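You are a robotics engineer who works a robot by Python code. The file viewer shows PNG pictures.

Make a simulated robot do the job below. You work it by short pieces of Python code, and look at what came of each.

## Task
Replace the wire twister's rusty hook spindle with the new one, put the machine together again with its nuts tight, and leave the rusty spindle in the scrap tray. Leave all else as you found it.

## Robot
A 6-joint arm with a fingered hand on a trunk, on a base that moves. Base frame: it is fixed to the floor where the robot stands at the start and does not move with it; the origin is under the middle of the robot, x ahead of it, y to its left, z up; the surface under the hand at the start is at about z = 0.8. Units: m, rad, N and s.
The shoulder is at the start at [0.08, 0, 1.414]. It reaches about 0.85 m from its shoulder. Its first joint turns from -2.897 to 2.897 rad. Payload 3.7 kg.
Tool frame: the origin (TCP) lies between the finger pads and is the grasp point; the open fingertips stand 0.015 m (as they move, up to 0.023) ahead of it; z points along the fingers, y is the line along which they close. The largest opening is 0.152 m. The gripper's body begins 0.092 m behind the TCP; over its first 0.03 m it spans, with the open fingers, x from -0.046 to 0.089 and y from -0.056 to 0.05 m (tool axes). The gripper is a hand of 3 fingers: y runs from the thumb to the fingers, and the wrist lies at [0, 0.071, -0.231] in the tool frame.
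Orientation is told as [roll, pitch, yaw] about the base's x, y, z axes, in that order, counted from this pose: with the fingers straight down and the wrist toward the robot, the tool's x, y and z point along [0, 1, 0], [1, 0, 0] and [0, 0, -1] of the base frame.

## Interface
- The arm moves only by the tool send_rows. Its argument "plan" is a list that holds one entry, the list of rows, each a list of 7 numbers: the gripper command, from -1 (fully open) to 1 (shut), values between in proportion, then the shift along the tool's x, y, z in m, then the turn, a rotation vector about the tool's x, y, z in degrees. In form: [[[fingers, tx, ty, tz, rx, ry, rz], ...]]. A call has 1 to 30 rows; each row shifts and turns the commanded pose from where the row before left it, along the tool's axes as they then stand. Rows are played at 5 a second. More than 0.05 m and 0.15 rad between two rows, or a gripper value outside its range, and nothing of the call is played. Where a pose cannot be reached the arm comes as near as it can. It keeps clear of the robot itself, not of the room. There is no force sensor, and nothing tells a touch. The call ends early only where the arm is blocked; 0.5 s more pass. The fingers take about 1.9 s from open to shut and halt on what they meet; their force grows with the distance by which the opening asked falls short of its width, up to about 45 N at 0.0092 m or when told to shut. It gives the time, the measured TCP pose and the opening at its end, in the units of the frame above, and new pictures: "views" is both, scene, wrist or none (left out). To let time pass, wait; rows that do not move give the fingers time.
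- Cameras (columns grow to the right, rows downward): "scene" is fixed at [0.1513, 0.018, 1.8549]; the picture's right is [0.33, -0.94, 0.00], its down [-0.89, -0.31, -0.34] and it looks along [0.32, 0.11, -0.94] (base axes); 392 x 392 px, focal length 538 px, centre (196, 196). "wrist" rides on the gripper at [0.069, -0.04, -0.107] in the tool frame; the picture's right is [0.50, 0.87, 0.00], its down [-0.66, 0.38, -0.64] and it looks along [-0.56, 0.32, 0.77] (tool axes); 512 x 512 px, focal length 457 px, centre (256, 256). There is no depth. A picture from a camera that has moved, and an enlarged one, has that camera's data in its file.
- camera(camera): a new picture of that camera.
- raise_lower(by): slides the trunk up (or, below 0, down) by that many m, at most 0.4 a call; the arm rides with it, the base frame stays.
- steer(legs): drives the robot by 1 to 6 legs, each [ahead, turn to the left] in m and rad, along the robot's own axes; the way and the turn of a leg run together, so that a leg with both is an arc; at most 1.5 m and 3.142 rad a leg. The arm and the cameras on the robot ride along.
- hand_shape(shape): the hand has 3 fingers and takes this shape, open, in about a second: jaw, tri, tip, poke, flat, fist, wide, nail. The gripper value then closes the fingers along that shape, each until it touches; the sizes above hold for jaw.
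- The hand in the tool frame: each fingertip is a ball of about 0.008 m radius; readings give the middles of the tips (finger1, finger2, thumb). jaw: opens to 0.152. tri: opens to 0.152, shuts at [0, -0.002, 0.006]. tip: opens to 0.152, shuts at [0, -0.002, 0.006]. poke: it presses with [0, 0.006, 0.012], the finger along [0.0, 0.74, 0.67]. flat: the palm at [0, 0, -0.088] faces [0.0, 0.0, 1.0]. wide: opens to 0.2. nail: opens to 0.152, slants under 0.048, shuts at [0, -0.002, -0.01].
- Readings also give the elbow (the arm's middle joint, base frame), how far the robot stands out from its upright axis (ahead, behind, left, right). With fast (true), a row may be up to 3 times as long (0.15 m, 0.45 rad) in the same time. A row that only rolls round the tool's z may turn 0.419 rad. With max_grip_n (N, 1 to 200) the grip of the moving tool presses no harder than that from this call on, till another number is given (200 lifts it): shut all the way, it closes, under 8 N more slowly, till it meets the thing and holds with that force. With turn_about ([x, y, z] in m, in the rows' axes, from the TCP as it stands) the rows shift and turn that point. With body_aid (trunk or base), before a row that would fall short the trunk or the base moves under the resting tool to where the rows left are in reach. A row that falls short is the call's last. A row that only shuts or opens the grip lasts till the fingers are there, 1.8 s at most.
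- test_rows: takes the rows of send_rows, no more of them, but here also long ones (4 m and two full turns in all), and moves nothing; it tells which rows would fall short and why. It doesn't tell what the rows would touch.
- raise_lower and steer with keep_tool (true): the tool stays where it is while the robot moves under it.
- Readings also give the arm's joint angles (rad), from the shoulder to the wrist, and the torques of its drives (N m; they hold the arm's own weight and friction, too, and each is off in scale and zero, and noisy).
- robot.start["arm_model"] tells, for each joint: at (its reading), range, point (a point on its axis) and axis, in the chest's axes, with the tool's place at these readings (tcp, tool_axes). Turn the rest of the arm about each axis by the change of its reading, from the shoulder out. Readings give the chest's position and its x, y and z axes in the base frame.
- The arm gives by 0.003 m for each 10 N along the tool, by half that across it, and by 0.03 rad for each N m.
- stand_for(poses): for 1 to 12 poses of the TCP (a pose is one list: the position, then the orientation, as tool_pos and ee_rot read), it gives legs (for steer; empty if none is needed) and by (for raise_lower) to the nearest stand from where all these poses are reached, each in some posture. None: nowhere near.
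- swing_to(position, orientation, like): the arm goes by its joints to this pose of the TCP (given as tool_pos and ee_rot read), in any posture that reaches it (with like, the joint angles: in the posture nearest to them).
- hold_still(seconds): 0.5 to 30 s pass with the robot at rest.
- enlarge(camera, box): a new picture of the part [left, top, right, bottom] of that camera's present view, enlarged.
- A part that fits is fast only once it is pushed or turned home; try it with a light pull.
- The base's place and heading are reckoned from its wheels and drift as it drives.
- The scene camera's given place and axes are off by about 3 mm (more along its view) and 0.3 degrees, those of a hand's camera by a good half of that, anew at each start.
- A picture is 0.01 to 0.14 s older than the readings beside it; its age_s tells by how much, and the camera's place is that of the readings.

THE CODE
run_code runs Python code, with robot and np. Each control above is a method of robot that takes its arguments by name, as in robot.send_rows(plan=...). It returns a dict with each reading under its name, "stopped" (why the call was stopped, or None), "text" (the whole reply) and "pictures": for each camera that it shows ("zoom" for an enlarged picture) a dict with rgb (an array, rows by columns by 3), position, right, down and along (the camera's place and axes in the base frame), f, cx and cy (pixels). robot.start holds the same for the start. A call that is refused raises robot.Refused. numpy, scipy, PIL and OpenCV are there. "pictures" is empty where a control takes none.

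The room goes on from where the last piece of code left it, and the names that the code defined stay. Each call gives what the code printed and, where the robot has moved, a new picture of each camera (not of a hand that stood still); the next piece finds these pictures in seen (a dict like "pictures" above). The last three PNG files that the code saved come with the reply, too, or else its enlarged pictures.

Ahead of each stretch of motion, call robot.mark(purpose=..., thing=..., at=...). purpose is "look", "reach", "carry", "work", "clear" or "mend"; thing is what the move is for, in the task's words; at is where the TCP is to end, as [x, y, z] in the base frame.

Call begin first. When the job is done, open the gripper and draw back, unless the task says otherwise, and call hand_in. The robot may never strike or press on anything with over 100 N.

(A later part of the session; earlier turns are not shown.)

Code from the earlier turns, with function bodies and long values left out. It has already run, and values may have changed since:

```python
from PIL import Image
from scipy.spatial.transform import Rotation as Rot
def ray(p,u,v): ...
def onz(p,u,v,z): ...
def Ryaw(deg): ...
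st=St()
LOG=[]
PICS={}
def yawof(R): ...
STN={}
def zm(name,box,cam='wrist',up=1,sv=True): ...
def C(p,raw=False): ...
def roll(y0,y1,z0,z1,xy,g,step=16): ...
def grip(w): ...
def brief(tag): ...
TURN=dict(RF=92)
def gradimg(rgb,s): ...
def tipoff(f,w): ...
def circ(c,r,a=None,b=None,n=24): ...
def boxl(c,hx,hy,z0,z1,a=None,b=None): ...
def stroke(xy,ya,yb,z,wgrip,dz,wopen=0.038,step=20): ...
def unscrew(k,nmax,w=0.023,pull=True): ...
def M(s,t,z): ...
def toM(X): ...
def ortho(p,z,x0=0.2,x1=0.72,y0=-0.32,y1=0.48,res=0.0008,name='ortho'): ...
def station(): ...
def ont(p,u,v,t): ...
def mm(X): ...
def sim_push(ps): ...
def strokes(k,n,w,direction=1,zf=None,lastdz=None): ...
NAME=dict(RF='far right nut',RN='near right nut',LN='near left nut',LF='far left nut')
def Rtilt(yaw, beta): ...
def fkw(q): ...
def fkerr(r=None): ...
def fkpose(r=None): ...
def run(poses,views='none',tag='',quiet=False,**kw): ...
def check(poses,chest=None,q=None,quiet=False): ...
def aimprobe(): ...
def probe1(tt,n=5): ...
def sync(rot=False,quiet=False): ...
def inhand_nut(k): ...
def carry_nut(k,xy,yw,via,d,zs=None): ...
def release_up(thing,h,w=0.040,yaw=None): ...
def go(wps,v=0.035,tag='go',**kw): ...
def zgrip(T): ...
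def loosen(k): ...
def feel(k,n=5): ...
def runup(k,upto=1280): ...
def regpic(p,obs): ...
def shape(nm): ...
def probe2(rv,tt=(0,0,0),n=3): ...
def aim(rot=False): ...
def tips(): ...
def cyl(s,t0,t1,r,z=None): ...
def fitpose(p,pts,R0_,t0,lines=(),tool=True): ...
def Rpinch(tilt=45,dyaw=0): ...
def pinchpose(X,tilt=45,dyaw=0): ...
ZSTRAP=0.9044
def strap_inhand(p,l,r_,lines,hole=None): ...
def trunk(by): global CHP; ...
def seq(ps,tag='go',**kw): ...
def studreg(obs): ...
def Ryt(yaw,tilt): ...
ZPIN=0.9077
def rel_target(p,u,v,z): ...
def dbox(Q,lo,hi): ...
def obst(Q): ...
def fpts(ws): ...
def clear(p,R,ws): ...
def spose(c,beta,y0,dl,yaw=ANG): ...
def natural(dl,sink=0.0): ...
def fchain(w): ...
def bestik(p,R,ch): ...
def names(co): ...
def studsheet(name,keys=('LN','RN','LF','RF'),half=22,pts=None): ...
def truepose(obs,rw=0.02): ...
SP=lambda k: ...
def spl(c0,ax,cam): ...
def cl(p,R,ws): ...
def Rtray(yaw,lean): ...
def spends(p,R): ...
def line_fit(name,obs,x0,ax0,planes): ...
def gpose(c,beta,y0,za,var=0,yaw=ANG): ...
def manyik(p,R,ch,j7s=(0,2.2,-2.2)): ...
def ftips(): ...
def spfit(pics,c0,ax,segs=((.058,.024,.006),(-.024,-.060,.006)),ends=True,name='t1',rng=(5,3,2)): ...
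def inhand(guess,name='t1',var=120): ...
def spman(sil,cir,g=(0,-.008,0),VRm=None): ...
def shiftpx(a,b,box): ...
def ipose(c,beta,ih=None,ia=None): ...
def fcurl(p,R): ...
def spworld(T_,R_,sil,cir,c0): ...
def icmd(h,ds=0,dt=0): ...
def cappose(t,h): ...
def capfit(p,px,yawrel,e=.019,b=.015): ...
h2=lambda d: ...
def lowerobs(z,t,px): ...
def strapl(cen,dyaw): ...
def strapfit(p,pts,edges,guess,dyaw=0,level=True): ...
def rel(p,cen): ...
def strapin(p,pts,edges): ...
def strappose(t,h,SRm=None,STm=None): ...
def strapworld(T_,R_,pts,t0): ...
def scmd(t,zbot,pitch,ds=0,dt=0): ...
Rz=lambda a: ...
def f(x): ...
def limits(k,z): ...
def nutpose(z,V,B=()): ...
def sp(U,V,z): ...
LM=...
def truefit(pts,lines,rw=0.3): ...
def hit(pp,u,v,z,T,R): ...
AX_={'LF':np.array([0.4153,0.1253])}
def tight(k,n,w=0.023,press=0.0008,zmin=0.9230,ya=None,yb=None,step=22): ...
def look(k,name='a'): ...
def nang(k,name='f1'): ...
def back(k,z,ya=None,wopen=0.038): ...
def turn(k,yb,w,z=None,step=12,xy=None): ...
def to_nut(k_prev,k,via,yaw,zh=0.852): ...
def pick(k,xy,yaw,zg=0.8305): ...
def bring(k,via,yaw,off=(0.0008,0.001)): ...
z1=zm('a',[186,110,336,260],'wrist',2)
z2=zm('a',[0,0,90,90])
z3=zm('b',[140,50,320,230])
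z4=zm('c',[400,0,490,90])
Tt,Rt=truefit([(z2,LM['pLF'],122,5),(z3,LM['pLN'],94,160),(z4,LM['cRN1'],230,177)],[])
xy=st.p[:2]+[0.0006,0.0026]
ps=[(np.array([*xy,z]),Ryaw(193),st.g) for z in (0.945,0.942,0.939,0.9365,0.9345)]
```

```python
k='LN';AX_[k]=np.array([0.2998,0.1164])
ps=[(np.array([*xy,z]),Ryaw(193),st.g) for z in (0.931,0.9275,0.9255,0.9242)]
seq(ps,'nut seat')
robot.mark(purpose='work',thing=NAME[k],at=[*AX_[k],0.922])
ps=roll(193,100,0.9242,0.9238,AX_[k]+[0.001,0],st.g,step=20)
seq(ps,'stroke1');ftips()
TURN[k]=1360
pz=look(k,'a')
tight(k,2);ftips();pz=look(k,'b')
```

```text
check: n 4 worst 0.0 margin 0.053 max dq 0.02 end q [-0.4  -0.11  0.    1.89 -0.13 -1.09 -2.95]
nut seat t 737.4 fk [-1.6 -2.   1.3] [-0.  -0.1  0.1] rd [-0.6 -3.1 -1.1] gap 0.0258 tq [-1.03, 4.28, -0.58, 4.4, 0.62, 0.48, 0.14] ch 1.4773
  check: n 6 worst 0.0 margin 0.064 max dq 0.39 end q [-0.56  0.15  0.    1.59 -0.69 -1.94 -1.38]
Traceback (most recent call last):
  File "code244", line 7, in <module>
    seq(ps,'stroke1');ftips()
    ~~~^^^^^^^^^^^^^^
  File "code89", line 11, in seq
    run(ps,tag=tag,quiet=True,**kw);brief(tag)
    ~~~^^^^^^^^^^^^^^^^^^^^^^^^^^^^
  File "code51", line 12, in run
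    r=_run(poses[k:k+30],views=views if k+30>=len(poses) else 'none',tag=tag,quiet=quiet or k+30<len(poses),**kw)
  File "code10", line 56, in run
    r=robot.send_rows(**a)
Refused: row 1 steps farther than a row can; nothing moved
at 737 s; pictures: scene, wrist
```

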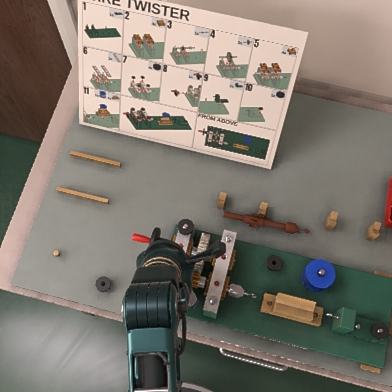

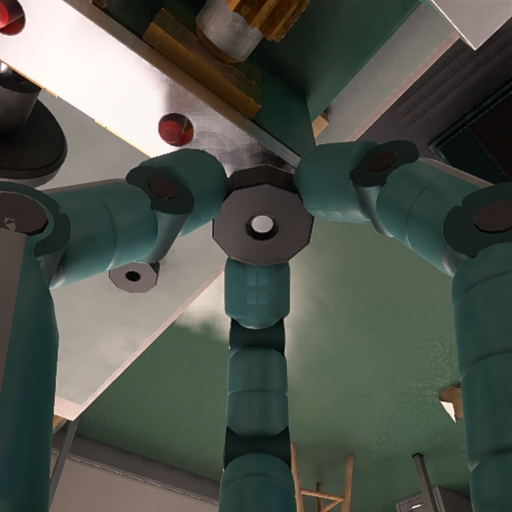

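```python
def roll2(y0,y1,p0,p1,g,step=20):
    n=int(np.ceil(abs(y1-y0)/step))+1;wt=np.ones(n);wt[0]=wt[-1]=0.5;u=np.cumsum(wt)/wt.sum()
    return [(np.array(p0)+(np.array(p1)-p0)*a,Ryaw(y0+(y1-y0)*a),g) for a in u]
ps=roll2(193,100,st.p,[*(AX_[k]+[0.001,0]),0.9238],st.g)
seq(ps,'stroke1');ftips()
TURN[k]=1360
pz=look(k,'a')
tight(k,2);ftips();pz=look(k,'b')
```

```text
check: n 6 worst 0.0 margin 0.064 max dq 0.38 end q [-0.56  0.15  0.    1.59 -0.69 -1.94 -1.38]
stroke1 t 739.1 fk [-2.4 -1.8  1.7] [ 0.1 -0.1  0.1] rd [-1.2 -1.8 -0.1] gap 0.0258 tq [-1.42, 6.5, -0.21, 2.62, 0.59, -0.43, -0.35] ch 1.4773
   rho [21.3 19.3 19.2] z [5.2 5.5 4.9] ang [ 27. 150. -89.]
LN 1174 t 748.7 fk [-1.7 -1.   0.6] [ 0.  -0.2  0.1] rd [ 0.1 -1.5 -1.1] gap 0.0277 tq [1.02, 7.15, -0.45, 3.55, -0.73, -0.27, -0.12] ch 1.4765
   rho [17.8 19.3 19.6] z [5.3 5.5 5.4] ang [ 30. 150. -89.]
at 749 s; pictures: scene, wrist, a.png, b.png
```

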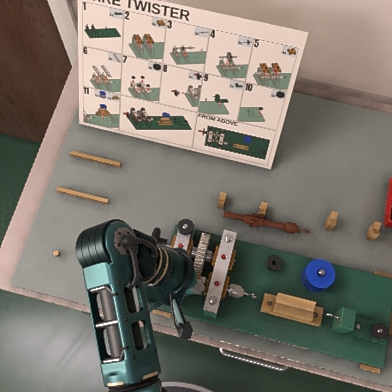

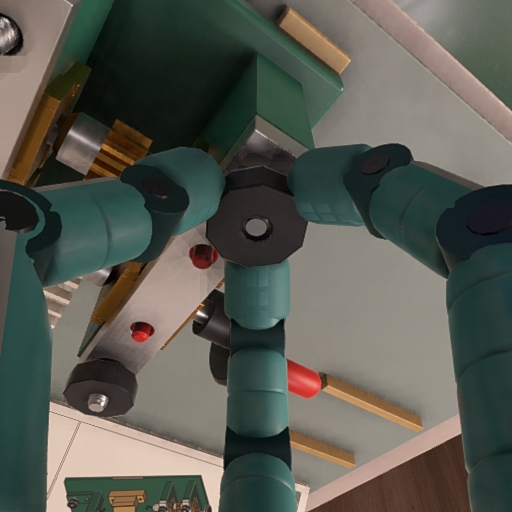

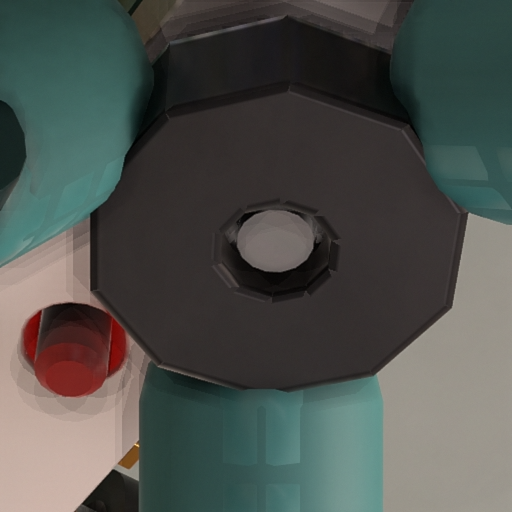

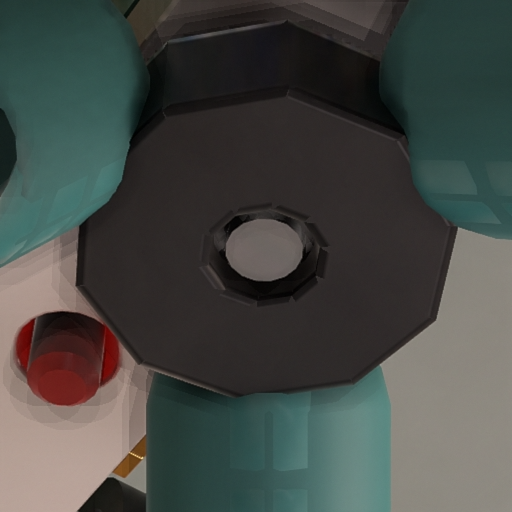

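```python
TURN[k]=1150
for i in range(4):
    tight(k,3,zmin=0.9225);ftips()
    if st.r['finger_gap']>0.032: break
pz=look(k,'b')
```

```text
LN 871 t 763.2 fk [-1.6 -0.6  0.4] [-0.  -0.2  0.2] rd [ 0.  -1.8 -1.6] gap 0.0274 tq [-0.63, 8.47, -0.24, 5.22, -0.72, -0.26, -0.08] ch 1.4778
   rho [19.3 18.2 19.5] z [4.9 4.6 4.4] ang [ 33. 153. -91.]
LN 592 t 777.4 fk [-2.3 -0.9  2.3] [-0.2 -0.5 -0.3] rd [-1.7 -1.2  0.5] gap 0.0268 tq [0.12, 7.73, 0.23, 3.89, -0.47, -0.44, -0.24] ch 1.4774
   rho [19.2 19.6 20.6] z [4.9 5.1 5.3] ang [ 30. 150. -90.]
LN 313 t 791.8 fk [-3.1 -0.7  1.8] [-0.2 -0.4  0. ] rd [-0.3 -1.6  1. ] gap 0.0279 tq [0.87, 7.15, -0.91, 4.01, -0.53, -0.65, -0.34] ch 1.4764
   rho [19.  19.  19.7] z [4.4 4.7 5.5] ang [ 29. 151. -91.]
LN 34 t 806.1 fk [-2.3 -1.7  2. ] [-0.3 -0.5  0.1] rd [ 0.1 -0.2 -1.3] gap 0.0271 tq [-1.35, 6.87, -0.62, 4.54, 0.14, -1.02, -0.23] ch 1.4753
   rho [19.4 18.5 18.5] z [5.3 4.8 5.4] ang [ 30. 151. -88.]
at 806 s; pictures: scene, wrist, b.png
```

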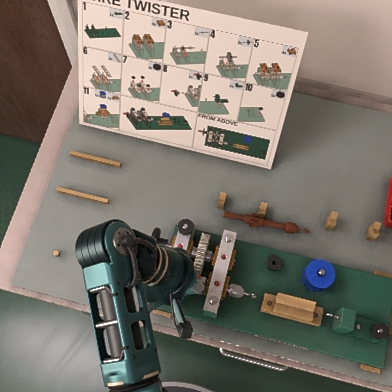

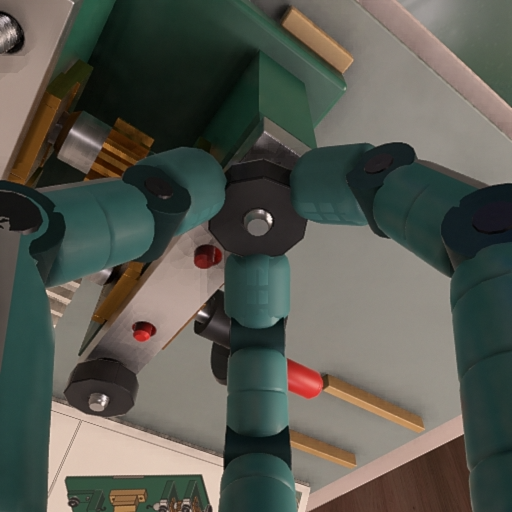

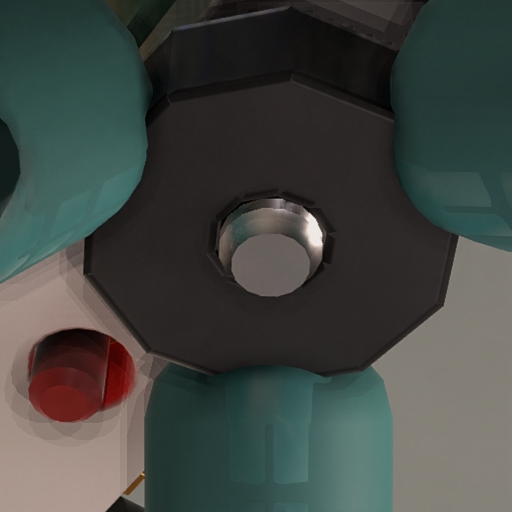

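```python
tight(k,2,zmin=0.9236);ftips();nang(k,'a');pz=look(k,'b')
```

```text
LN -152 t 815.6 fk [-1.5 -1.6  2.1] [-0.3 -0.2  0.3] rd [ 0.6 -1.4  1.2] gap 0.0276 tq [0.35, 6.32, -0.44, 3.79, -0.6, -0.81, -0.16] ch 1.4772
   rho [19.4 18.5 18.5] z [5.3 4.8 5.4] ang [ 30. 151. -88.]
LN fit [0.9187, 19.5, 0.9, 0.082] yaw 100.2
at 816 s; pictures: scene, wrist, a.png, b.png
```

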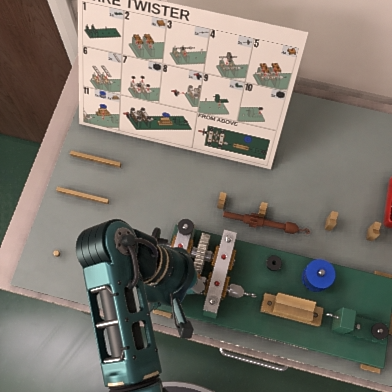

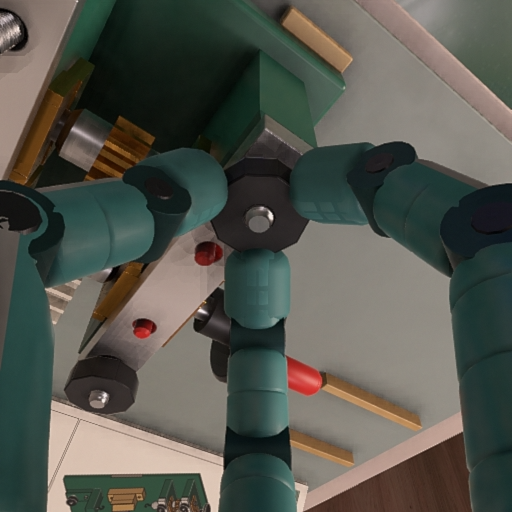

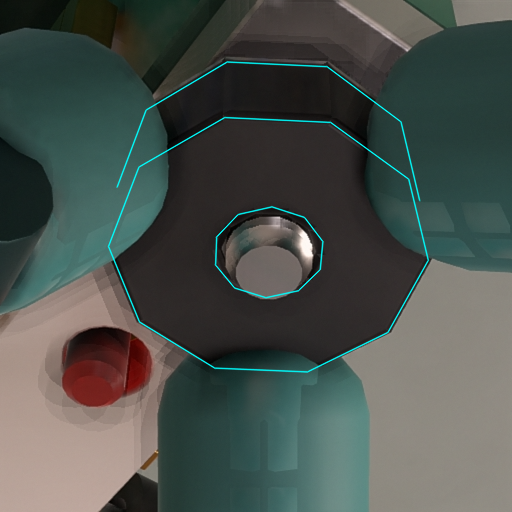

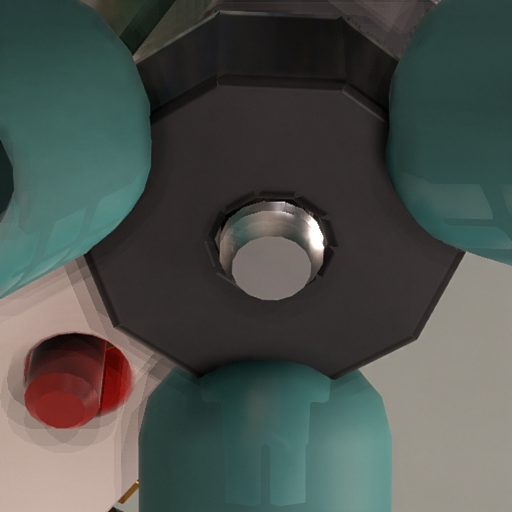

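```python
back(k,0.9212,ya=163);nang(k,'a')
turn(k,125,0.018,0.9212,step=10);nang(k,'b')
```

```text
back t 817.6 fk [-2.9 -1.2  2.6] [-0.3 -0.3 -0. ] rd [-0.9 -0.8  1.4] gap 0.039 tq [0.08, 5.61, -0.83, 5.52, -0.31, 0.5, -0.13] ch 1.4773
LN fit [0.9209, 19.5, 1.4, 0.136] yaw 162.9
turn t 819.9 fk [ 0.6 -0.8  3.1] [-0.1 -0.1  2.2] rd [ 3.3 -2.1  0.4] gap 0.0292 tq [-0.95, 4.76, -0.47, 5.0, 0.33, -1.48, 0.3] ch 1.4767
   rho [24.  16.5 16.6] z [5.2 3.1 2.4] ang [ 31. 154. -90.]
LN fit [0.921, 20.3, 3.5, 0.092] yaw 126.8
at 820 s; pictures: scene, wrist, a.png, b.png
```

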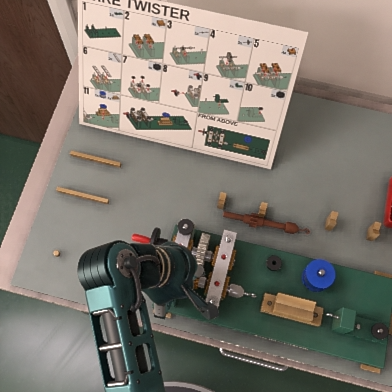

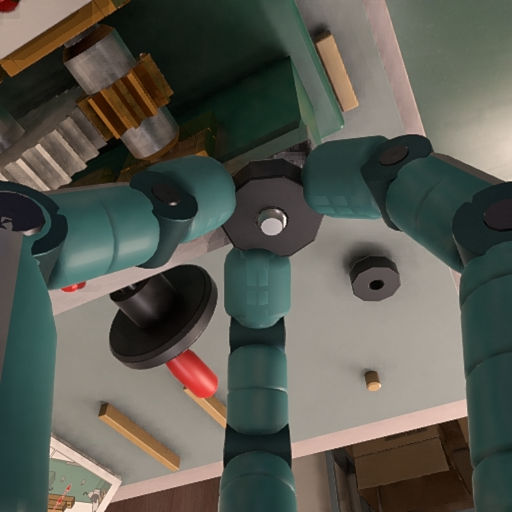

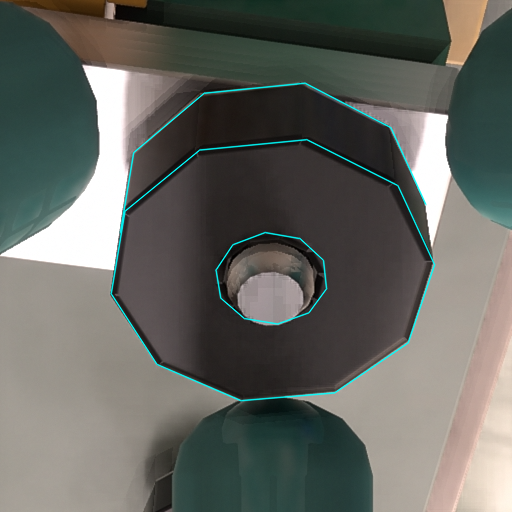

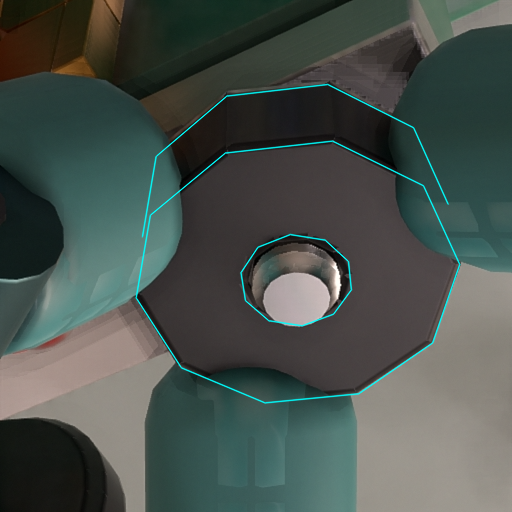

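```python
turn(k,113,0.018,0.9208,step=6);nang(k,'b');pz=look(k,'a')
```

```text
turn t 821.2 fk [-3.2 -1.3  3.1] [ 0.  -0.2  0.8] rd [-1.5 -0.7  1.3] gap 0.0295 tq [-0.73, 7.84, -0.26, 3.74, -0.24, 0.13, 0.25] ch 1.4766
   rho [17.5 18.4 18.6] z [3.6 4.2 3.8] ang [ 29. 150. -90.]
LN fit [0.9186, 18.7, 0.9, 0.081] yaw 113.6
at 821 s; pictures: scene, wrist, b.png, a.png
```

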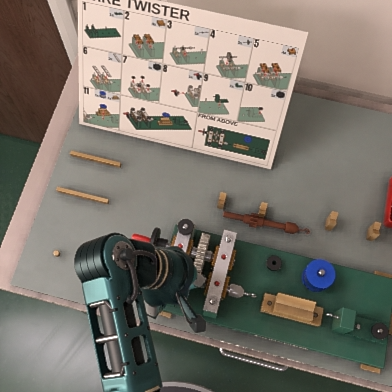

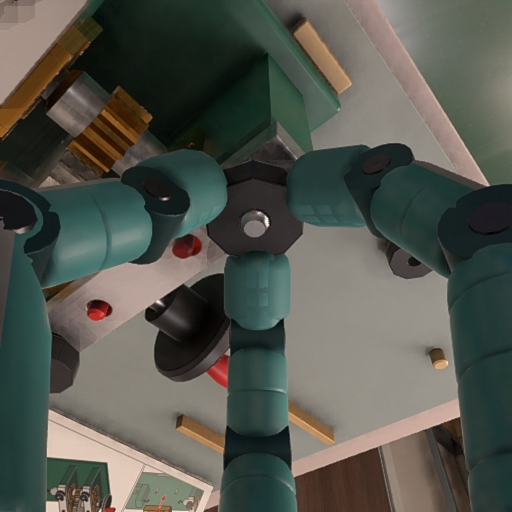

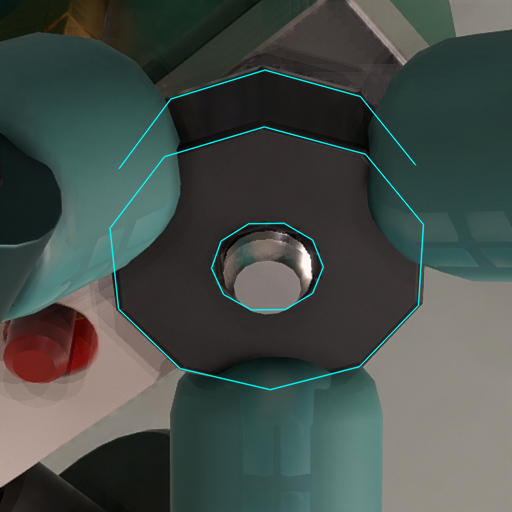

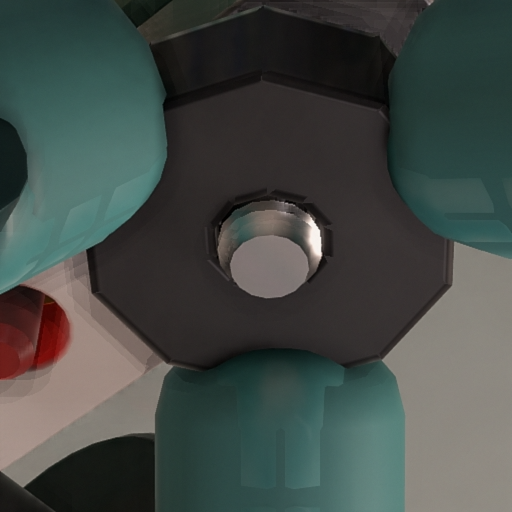

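```python
sync(True);brief('now')
print(robot.start['arm_model'])
for tag,r,p_,R_,g_ in LOG[-16:]:
    print(tag,r['time'],p_.round(4),round(yawof(R_),1),r['finger_gap'],r['joint torques'],((np.array(r['tool_pos'])-p_)*1000).round(1),r['chest position'][2])
```

```text
sync [0.1 0.  2.1] [-0.04 -0.1  -0.01]
now t 821.2 fk [-3.3 -1.4  1. ] [ 0.  -0.1  0.8] rd [-1.6 -0.7 -0.8] gap 0.0295 tq [-0.73, 7.84, -0.26, 3.74, -0.24, 0.13, 0.25] ch 1.4766
{'at': [0.61662, 0.87074, 0.0, 0.57561, -0.42324, -2.0101, -0.68661], 'range': [[-2.86234, 2.86234], [-1.15192, 2.16421], [0.0, 0.0], [0.03491, 2.56563], [-2.86234, 2.86234], [-2.00713, 0.95993], [-3.00197, 3.00197]], 'point': [[0.08, 0.0002, 0.0983], [0.08, 0.0002, 0.0001], [0.1438, -0.0451, -0.0659], [0.3113, -0.1639, -0.193], [0.3756, -0.2094, -0.2382], [0.5196, -0.3115, -0.2603], [0.4747, -0.3115, -0.3139]], 'axis': [[0.0, -0.0001, -1.0], [-0.5783, -0.8159, 0.0001], [0.0, 0.0, 0.0], [-0.5783, -0.8159, 0.0001], [0.8095, -0.5738, -0.1241], [-0.4857, -0.7733, 0.4076], [-0.6428, -0.0001, -0.7661]], 'slides': [False, False, False, False, False, False, False], 'tcp': [0.449, -0.3115, -0.4908], 'tool_axes': [[0.0, 1.0, -0.0001], [1.0, 0.0, 0.0], [0.0, -0.0001, -1.0]]}
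nut on 736.1 [0.3001 0.1187 0.9345] 193.0 0.0253 [-0.36, 4.43, -0.39, 5.01, 0.49, 0.65, 0.25] [-1.3 -1.8 -0.8] 1.4773
nut seat 737.4 [0.3001 0.1187 0.9242] 193.0 0.0258 [-1.03, 4.28, -0.58, 4.4, 0.62, 0.48, 0.14] [-0.6 -3.1 -1.1] 1.4773
stroke1 739.1 [0.3008 0.1164 0.9238] 100.0 0.0258 [-1.42, 6.5, -0.21, 2.62, 0.59, -0.43, -0.35] [-1.2 -1.8 -0.1] 1.4773
tLN 748.7 [0.2998 0.1164 0.9244] 100.0 0.0277 [1.02, 7.15, -0.45, 3.55, -0.73, -0.27, -0.12] [ 0.1 -1.5 -1.1] 1.4765
tLN 759.5 [0.2998 0.1164 0.9237] 109.3 0.0367 [-0.26, 6.95, -0.25, 4.37, -0.43, 0.06, -0.06] [-2.  -0.1  1. ] 1.4778
tLN 763.2 [0.2998 0.1164 0.9233] 100.0 0.0274 [-0.63, 8.47, -0.24, 5.22, -0.72, -0.26, -0.08] [ 0.  -1.8 -1.6] 1.4778
tLN 773.8 [0.2998 0.1164 0.9228] 109.3 0.0369 [-0.61, 7.67, -0.26, 4.58, -0.45, 0.07, -0.1] [-1.1 -0.8 -0.8] 1.4778
tLN 777.4 [0.2998 0.1164 0.9224] 100.0 0.0268 [0.12, 7.73, 0.23, 3.89, -0.47, -0.44, -0.24] [-1.7 -1.2  0.5] 1.4774
tLN 788.2 [0.2998 0.1164 0.9222] 109.3 0.0378 [-1.02, 7.62, -0.49, 4.29, -0.42, 0.06, -0.12] [-1.8 -0.7  1.2] 1.477
tLN 791.8 [0.2998 0.1164 0.9222] 100.0 0.0279 [0.87, 7.15, -0.91, 4.01, -0.53, -0.65, -0.34] [-0.3 -1.6  1. ] 1.4764
tLN 802.4 [0.2998 0.1164 0.9222] 109.3 0.0379 [-0.59, 6.5, -0.21, 4.35, -0.48, 0.01, -0.04] [-1.3 -1.   1.2] 1.4764
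tLN 806.1 [0.2998 0.1164 0.9222] 100.0 0.0271 [-1.35, 6.87, -0.62, 4.54, 0.14, -1.02, -0.23] [ 0.1 -0.2 -1.3] 1.4753
tLN 815.6 [0.2998 0.1164 0.9233] 100.0 0.0276 [0.35, 6.32, -0.44, 3.79, -0.6, -0.81, -0.16] [ 0.6 -1.4  1.2] 1.4772
backLN 817.6 [0.2998 0.1164 0.9212] 163.0 0.039 [0.08, 5.61, -0.83, 5.52, -0.31, 0.5, -0.13] [-0.9 -0.8  1.4] 1.4773
turnLN 819.9 [0.2998 0.1164 0.9212] 125.0 0.0292 [-0.95, 4.76, -0.47, 5.0, 0.33, -1.48, 0.3] [ 3.3 -2.1  0.4] 1.4767
turnLN 821.2 [0.2998 0.1164 0.9208] 113.0 0.0295 [-0.73, 7.84, -0.26, 3.74, -0.24, 0.13, 0.25] [-1.5 -0.7  1.3] 1.4766
at 821 s; pictures: scene, wrist
```

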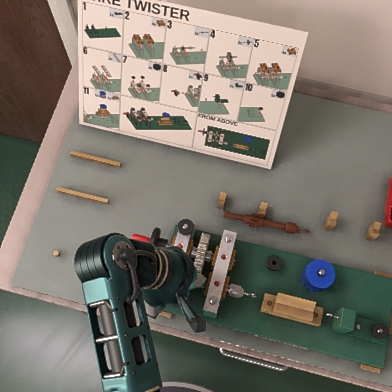

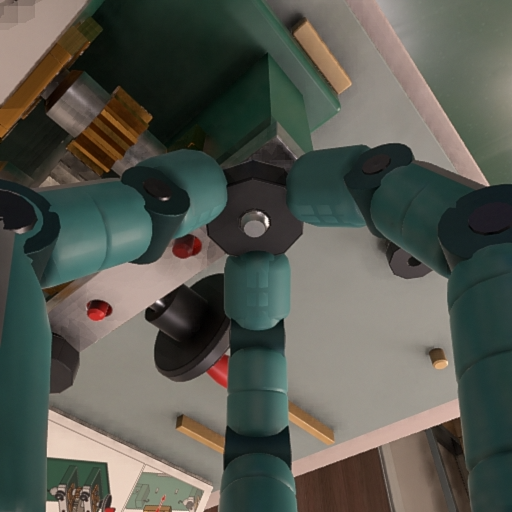

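```python
back(k,0.9210,ya=160);sync();nang(k,'a')
```

```text
back t 823.2 fk [-2.  -1.   0.9] [-0.  -0.2  0. ] rd [-0.8 -1.6 -0.4] gap 0.0358 tq [-0.14, 5.28, -0.35, 5.31, -0.31, 0.55, -0.14] ch 1.4766
   sync [-0.1  0.  -0.1] 
LN fit [0.9222, 21.9, 0.5, 0.096] yaw 160.0
at 823 s; pictures: scene, wrist, a.png
```

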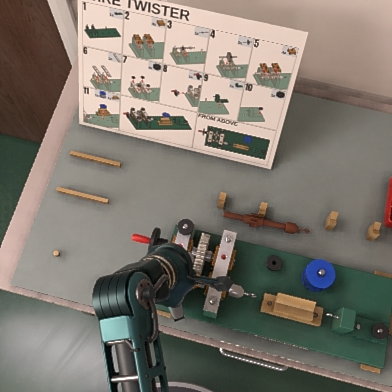

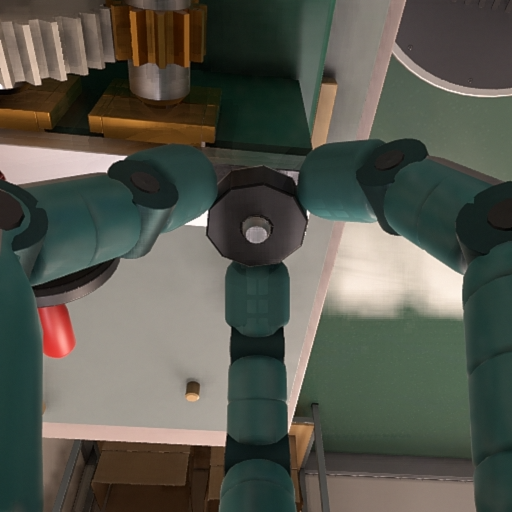

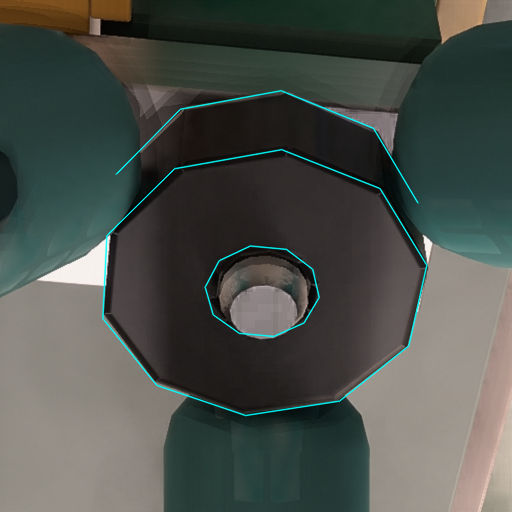

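```python
tips();ftips()
zm('a',[150,110,370,330],'wrist',2)
```

```text
tips rho [22.  22.8 22. ] ang [ 30. 151. -90.] z [5. 5. 4.]
   rho [22.1 22.5 22. ] z [5.3 4.8 4. ] ang [ 29. 152. -89.]
at 823 s; pictures: a.png
```

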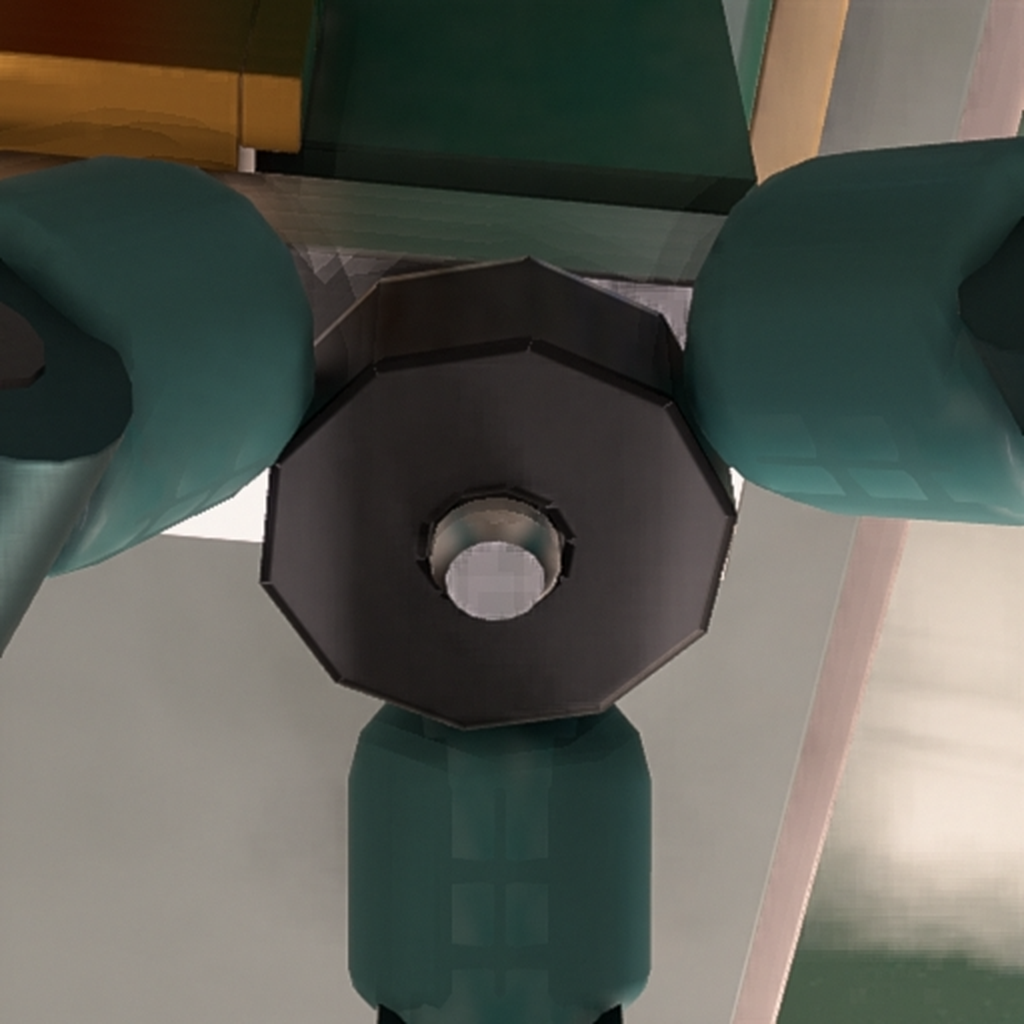

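```python
run(grip(0.046),quiet=True);brief('open');ftips();nang(k,'a')
turn(k,136,0.018,0.9210,step=8);nang(k,'b')
```

```text
open t 823.9 fk [-2.5 -1.6  0.5] [ 0.  -0.3 -0.2] rd [-0.8 -1.5 -0.5] gap 0.0467 tq [-0.37, 5.57, -0.3, 4.86, -0.43, 0.4, -0.12] ch 1.4766
   rho [30.9 29.3 31.1] z [5.5 6.1 6.1] ang [ 31. 150. -89.]
LN fit [0.9213, 17.1, 1.0, 0.132] yaw 159.8
turn t 825.9 fk [ 0.4 -1.   0.2] [-0.1 -0.1  1.2] rd [ 3.  -1.3 -2.5] gap 0.028 tq [0.4, 4.79, 0.05, 5.85, -0.27, -0.97, 0.3] ch 1.477
   rho [22.9 17.2 17.4] z [5.  3.2 2.8] ang [ 32. 150. -90.]
LN fit [0.9219, 19.0, 2.6, 0.091] yaw 136.9
at 826 s; pictures: scene, wrist, a.png, b.png
```

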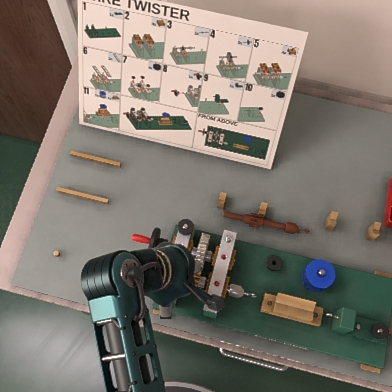

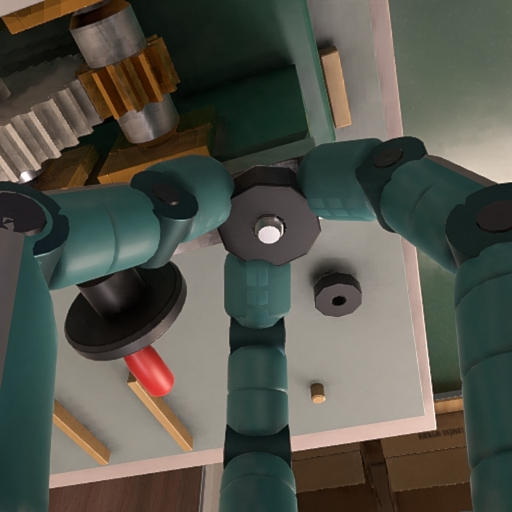

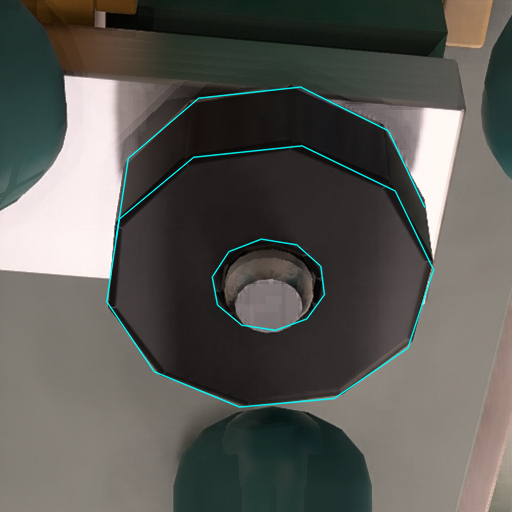

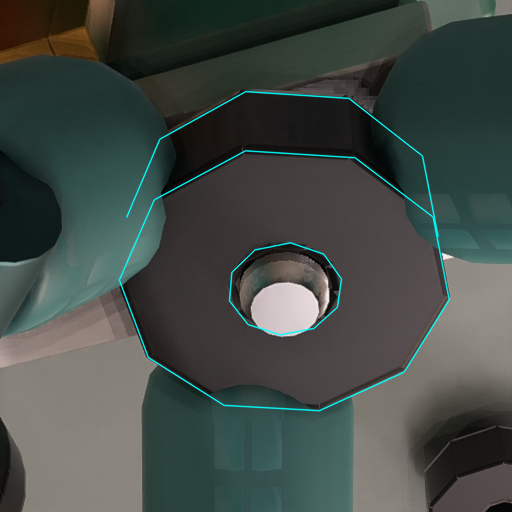

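```python
zz=zm('a',[190,130,340,280],'wrist',2)
zs_=zm('b',[165,205,205,245],'scene',1)
```

```text
at 826 s; pictures: a.png, b.png
```

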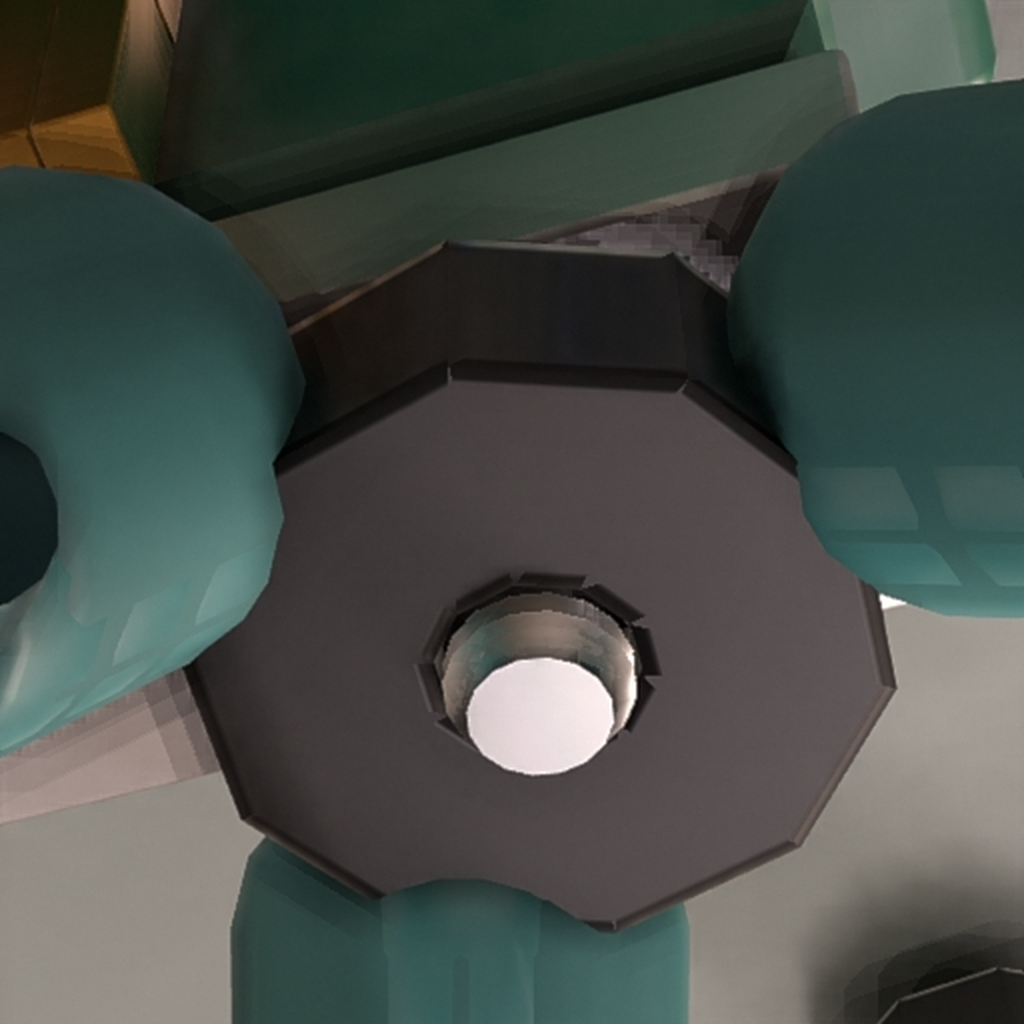

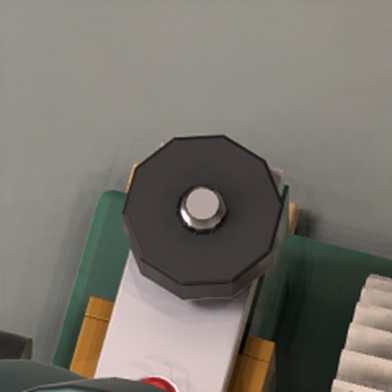

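```python
N,NR=nutpose(zz,{0:(449,364),1:(688,377),3:(896,687),4:(800,847),5:(615,933),7:(242,818)},{0:(447,242),1:(673,255)})
c=C(zz,raw=True)
a_=onz(c,215/2,220/2,0.8946);b_=onz(c,835/2,52/2,0.8946);d=b_-a_;print('strap edge dir',np.degrees(np.arctan2(d[1],d[0]))%180)
o,d=ray(c,541/2,716/2)
# stud top on the nut's axis
A=np.stack([d,-NR[:,2]],1);x=np.linalg.lstsq(A,N-o,rcond=None)[0];print('protrusion',x[1]*1000)
c2=C(zs_);V=np.array([onz(c2,u,v,0.92) for u,v in [(176,137),(224,135),(265,162),(281,206),(268,252),(230,283),(182,286),(140,258),(123,212),(138,167)]]);V0=V.mean(0)
print('LF angle',np.degrees(np.angle(np.exp(10j*np.arctan2(*(V-V0)[:,1::-1].T)).mean()))/10%36)
```

```text
res 1.0 top-stn [-3.5 -1.2  2.3] tilt [ 0.  -0.3] ang 19.400000000000006 bottom-stn [ -3.4  -1.2 -13.7]
strap edge dir 3.732393941290212
protrusion 2.961593808594232
LF angle 3.8976766724330068
at 826 s; pictures: none, as the robot has not moved
```

```python
def jac(q):
    q=np.array(q,float);p0,R0__=fkw(q);Jm=np.zeros((6,7))
    for i in range(7):
        if i==2: continue
        q2=q.copy();q2[i]+=1e-5;p1,R1=fkw(q2);Jm[:3,i]=(p1-p0)/1e-5;Jm[3:,i]=Rot.from_matrix(R1@R0__.T).as_rotvec()/1e-5
    return Jm
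def wrench(r,base):
    Jm=jac(r['joint angles']);dt=np.array(r['joint torques'])-base;idx=[0,1,3,4,5,6];sg=np.array([.5,.7,.5,.15,.15,.08])
    A=Jm[:,idx].T/sg[:,None];A=np.vstack([A,np.diag([1/15,1/15,1/15,1/.3,1/.3,1/3])]);b=np.r_[dt[idx]/sg,np.zeros(6)]
    w=np.linalg.lstsq(A,b,rcond=None)[0];cov=np.linalg.inv(A.T@A);return w.round(2),np.sqrt(np.diag(cov)).round(2)
for tag,r,p_,R_,g_ in LOG[-45:]:
    y=yawof(R_)
    if tag=='turnLF':
        base=np.array([-0.3,np.interp(y,[64,110,150,188],[14.5,12.0,9.6,8.6]),0,np.interp(y,[64,150,188],[4.4,5.2,5.4]),np.interp(y,[64,110,150,188],[-.4,-.45,-.33,-.12]),np.interp(y,[64,110,150,188],[-.35,.1,.5,.68]),-.13])
        print(tag,r['time'],round(y),*wrench(r,base))
    if tag=='turnLN' or (tag=='tLN' and y<101):
        base=np.array([-0.4,np.interp(y,[100,109,160],[7.7,7.3,5.4]),0,np.interp(y,[109,160],[4.4,5.3]),np.interp(y,[109,160],[-.45,-.33]),np.interp(y,[100,109,160],[-.05,.05,.5]),-.11])
        print(tag,r['time'],round(y),*wrench(r,base))
```

```text
turnLF 708.1 128 [ 1.07 -2.8   2.25 -0.15 -0.08 -0.13] [1.36 0.97 1.52 0.24 0.26 0.13]
turnLF 709.9 64 [-1.69 -4.92  3.94  0.08  0.07 -0.1 ] [1.22 0.92 1.35 0.22 0.28 0.13]
turnLF 715.0 128 [ 0.04 -0.84  0.47  0.01  0.16 -0.16] [1.35 0.97 1.51 0.24 0.26 0.13]
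turnLF 716.5 96 [-0.49  1.87  4.    0.07  0.07 -0.2 ] [1.26 0.95 1.4  0.24 0.27 0.13]
turnLF 717.8 64 [-0.22  2.34  2.78  0.08 -0.   -0.42] [1.22 0.92 1.35 0.22 0.28 0.13]
turnLF 722.4 110 [ 2.69  2.29  2.64 -0.11  0.02 -0.54] [1.3  0.96 1.45 0.24 0.26 0.13]
turnLF 723.9 85 [ 4.97  0.42  1.53 -0.07  0.11 -0.68] [1.24 0.94 1.38 0.23 0.27 0.13]
tLN 748.7 100 [ 0.85 -2.65 -1.57  0.11  0.21 -0.12] [1.22 1.09 1.52 0.25 0.26 0.13]
tLN 763.2 100 [-0.77  0.09  3.73 -0.07 -0.08 -0.07] [1.22 1.08 1.52 0.25 0.26 0.13]
tLN 777.4 100 [-0.58 -0.9   0.6   0.03  0.18 -0.08] [1.22 1.09 1.52 0.25 0.26 0.13]
tLN 791.8 100 [-1.04 -2.43  1.15  0.2   0.26 -0.08] [1.22 1.09 1.52 0.25 0.26 0.13]
tLN 806.1 100 [-4.58  1.98  2.65 -0.03 -0.06 -0.3 ] [1.22 1.09 1.52 0.25 0.26 0.13]
tLN 815.6 100 [-1.95 -1.96  0.15  0.04  0.06 -0.26] [1.22 1.09 1.52 0.25 0.26 0.13]
turnLN 819.9 125 [-7.15  2.03  3.52  0.05 -0.12 -0.97] [1.29 1.09 1.61 0.26 0.26 0.13]
turnLN 821.2 113 [ 1.05  1.89 -2.32 -0.17  0.05 -0.35] [1.25 1.09 1.56 0.26 0.26 0.13]
turnLN 825.9 136 [-4.77 -0.74  4.5   0.22 -0.07 -0.82] [1.32 1.1  1.65 0.26 0.26 0.13]
at 826 s; pictures: none, as the robot has not moved
```

```python
for n_,v in PICS.items():
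    if 'stn' in v and v['stn'] is not None and v['stn']<130:
        try: print(n_,v['stn'],round(v['f']),STN[v['stn']][0].round(3),round(yawof(STN[v['stn']][1])))
        except Exception as e: print(n_,'?',e)
```

```text
A1 1 457 [ 0.4  -0.07  0.98] 135
A1a 1 975 [ 0.4  -0.07  0.98] 135
A1b 1 1800 [ 0.4  -0.07  0.98] 135
A1c 1 1950 [ 0.4  -0.07  0.98] 135
A2 2 457 [0.42  0.05  0.945] 94
A2a 2 2600 [0.42  0.05  0.945] 94
A2b 2 2600 [0.42  0.05  0.945] 94
A2c 2 2600 [0.42  0.05  0.945] 94
A3 3 457 [0.421 0.045 0.922] 85
A3a 3 2340 [0.421 0.045 0.922] 85
A3b 3 2543 [0.421 0.045 0.922] 85
A3c 3 2600 [0.421 0.045 0.922] 85
A4 5 457 [0.421 0.045 0.922] 177
A4a 5 2340 [0.421 0.045 0.922] 177
A4b 5 2600 [0.421 0.045 0.922] 177
A4c 5 2600 [0.421 0.045 0.922] 177
A4d 5 1114 [0.421 0.045 0.922] 177
A5 6 457 [0.421 0.045 0.922] 177
A5a 6 2340 [0.421 0.045 0.922] 177
A5b 6 2600 [0.421 0.045 0.922] 177
A5c 6 2600 [0.421 0.045 0.922] 177
A5d 6 1114 [0.421 0.045 0.922] 177
A5e 6 1376 [0.421 0.045 0.922] 177
A5f 6 2925 [0.421 0.045 0.922] 177
n1 18 2340 [0.422 0.044 0.928] 179
nz 25 1481 [0.422 0.044 0.93 ] 180
B1 19 1017 [0.461 0.047 0.938] 125
B2 20 1017 [0.461 0.047 0.94 ] 125
B3 21 1017 [0.462 0.047 0.937] 125
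B4 22 457 [0.422 0.044 0.927] 88
B4a 22 1170 [0.422 0.044 0.927] 88
B4b 22 2600 [0.422 0.044 0.927] 88
C1 26 457 [ 0.424 -0.052  0.847] 150
D1 28 1648 [0.305 0.034 0.946] 101
D2 28 1671 [0.305 0.034 0.946] 101
D3 28 1376 [0.305 0.034 0.946] 101
D4 28 1560 [0.305 0.034 0.946] 101
D5 30 1462 [0.307 0.035 0.923] 166
E2 32 1232 [0.304 0.035 0.924] 162
F1 78 1462 [0.415 0.124 0.927] 190
T0 80 1300 [0.341 0.284 0.827] 195
T1 81 1300 [0.341 0.283 0.826] 195
G1 84 457 [0.345 0.138 0.965] 155
T2 84 1170 [0.345 0.138 0.965] 155
T3 84 1170 [0.345 0.138 0.965] 155
G2 86 457 [0.381 0.115 0.927] 155
G2z 86 650 [0.381 0.115 0.927] 155
G3 87 457 [0.381 0.114 0.911] 155
G4 88 457 [0.381 0.114 0.912] 155
H1 89 457 [0.294 0.112 0.935] 125
H2 91 457 [0.291 0.114 0.906] 125
H3 92 457 [0.287 0.113 0.914] 125
I1 94 457 [0.36  0.12  0.937] 72
I1a 94 2600 [0.36  0.12  0.937] 72
I1b 94 2600 [0.36  0.12  0.937] 72
I1c 94 2600 [0.36  0.12  0.937] 72
I2 95 457 [0.362 0.12  0.912] 72
I3 96 457 [0.361 0.12  0.912] 73
I4 97 457 [0.361 0.121 0.924] 72
I5 99 457 [0.475 0.389 0.857] 82
I6 100 457 [0.475 0.389 0.84 ] 82
I7 101 457 [0.475 0.389 0.838] 82
J1 104 457 [0.368 0.04  0.936] 73
J1a 104 2600 [0.368 0.04  0.936] 73
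J1b 104 2600 [0.368 0.04  0.936] 73
J2 105 457 [0.367 0.041 0.913] 73
J4 107 457 [0.368 0.042 0.925] 73
J5 108 457 [0.367 0.042 0.958] 73
J6 110 457 [0.482 0.326 0.852] 73
J7 111 457 [0.483 0.327 0.841] 73
K1 115 457 [0.331 0.116 0.94 ] 175
K1a 115 1800 [0.331 0.116 0.94 ] 175
K2a 116 1800 [0.331 0.119 0.91 ] 175
K3a 117 1800 [0.33  0.119 0.909] 175
K4 118 457 [0.331 0.118 0.92 ] 175
K5a 118 1671 [0.331 0.118 0.92 ] 175
K5b 118 1671 [0.331 0.118 0.92 ] 175
K6 119 457 [0.293 0.194 0.844] 190
K7a 121 1462 [0.294 0.194 0.844] 190
L1 122 457 [0.337 0.036 0.941] 165
L1a 122 1800 [0.337 0.036 0.941] 165
L2 122 457 [0.337 0.036 0.941] 165
L2a 123 1376 [0.34 0.04 0.91] 165
L3a 124 1376 [0.338 0.039 0.909] 165
L4a 126 1376 [0.463 0.221 0.843] 180
L5a 127 1376 [0.464 0.22  0.844] 180
L6 127 457 [0.464 0.22  0.844] 180
at 826 s; pictures: none, as the robot has not moved
```

```python
ims=[PICS[n_]['rgb'] for n_ in ['A1b','A1c','A2b','A2c','D1','D2','D3','D4','A3c']]
Image.fromarray(np.vstack([np.hstack(ims[i:i+3]) for i in (0,3,6)])).save('a.png')
```

```text
at 826 s; pictures: a.png
```

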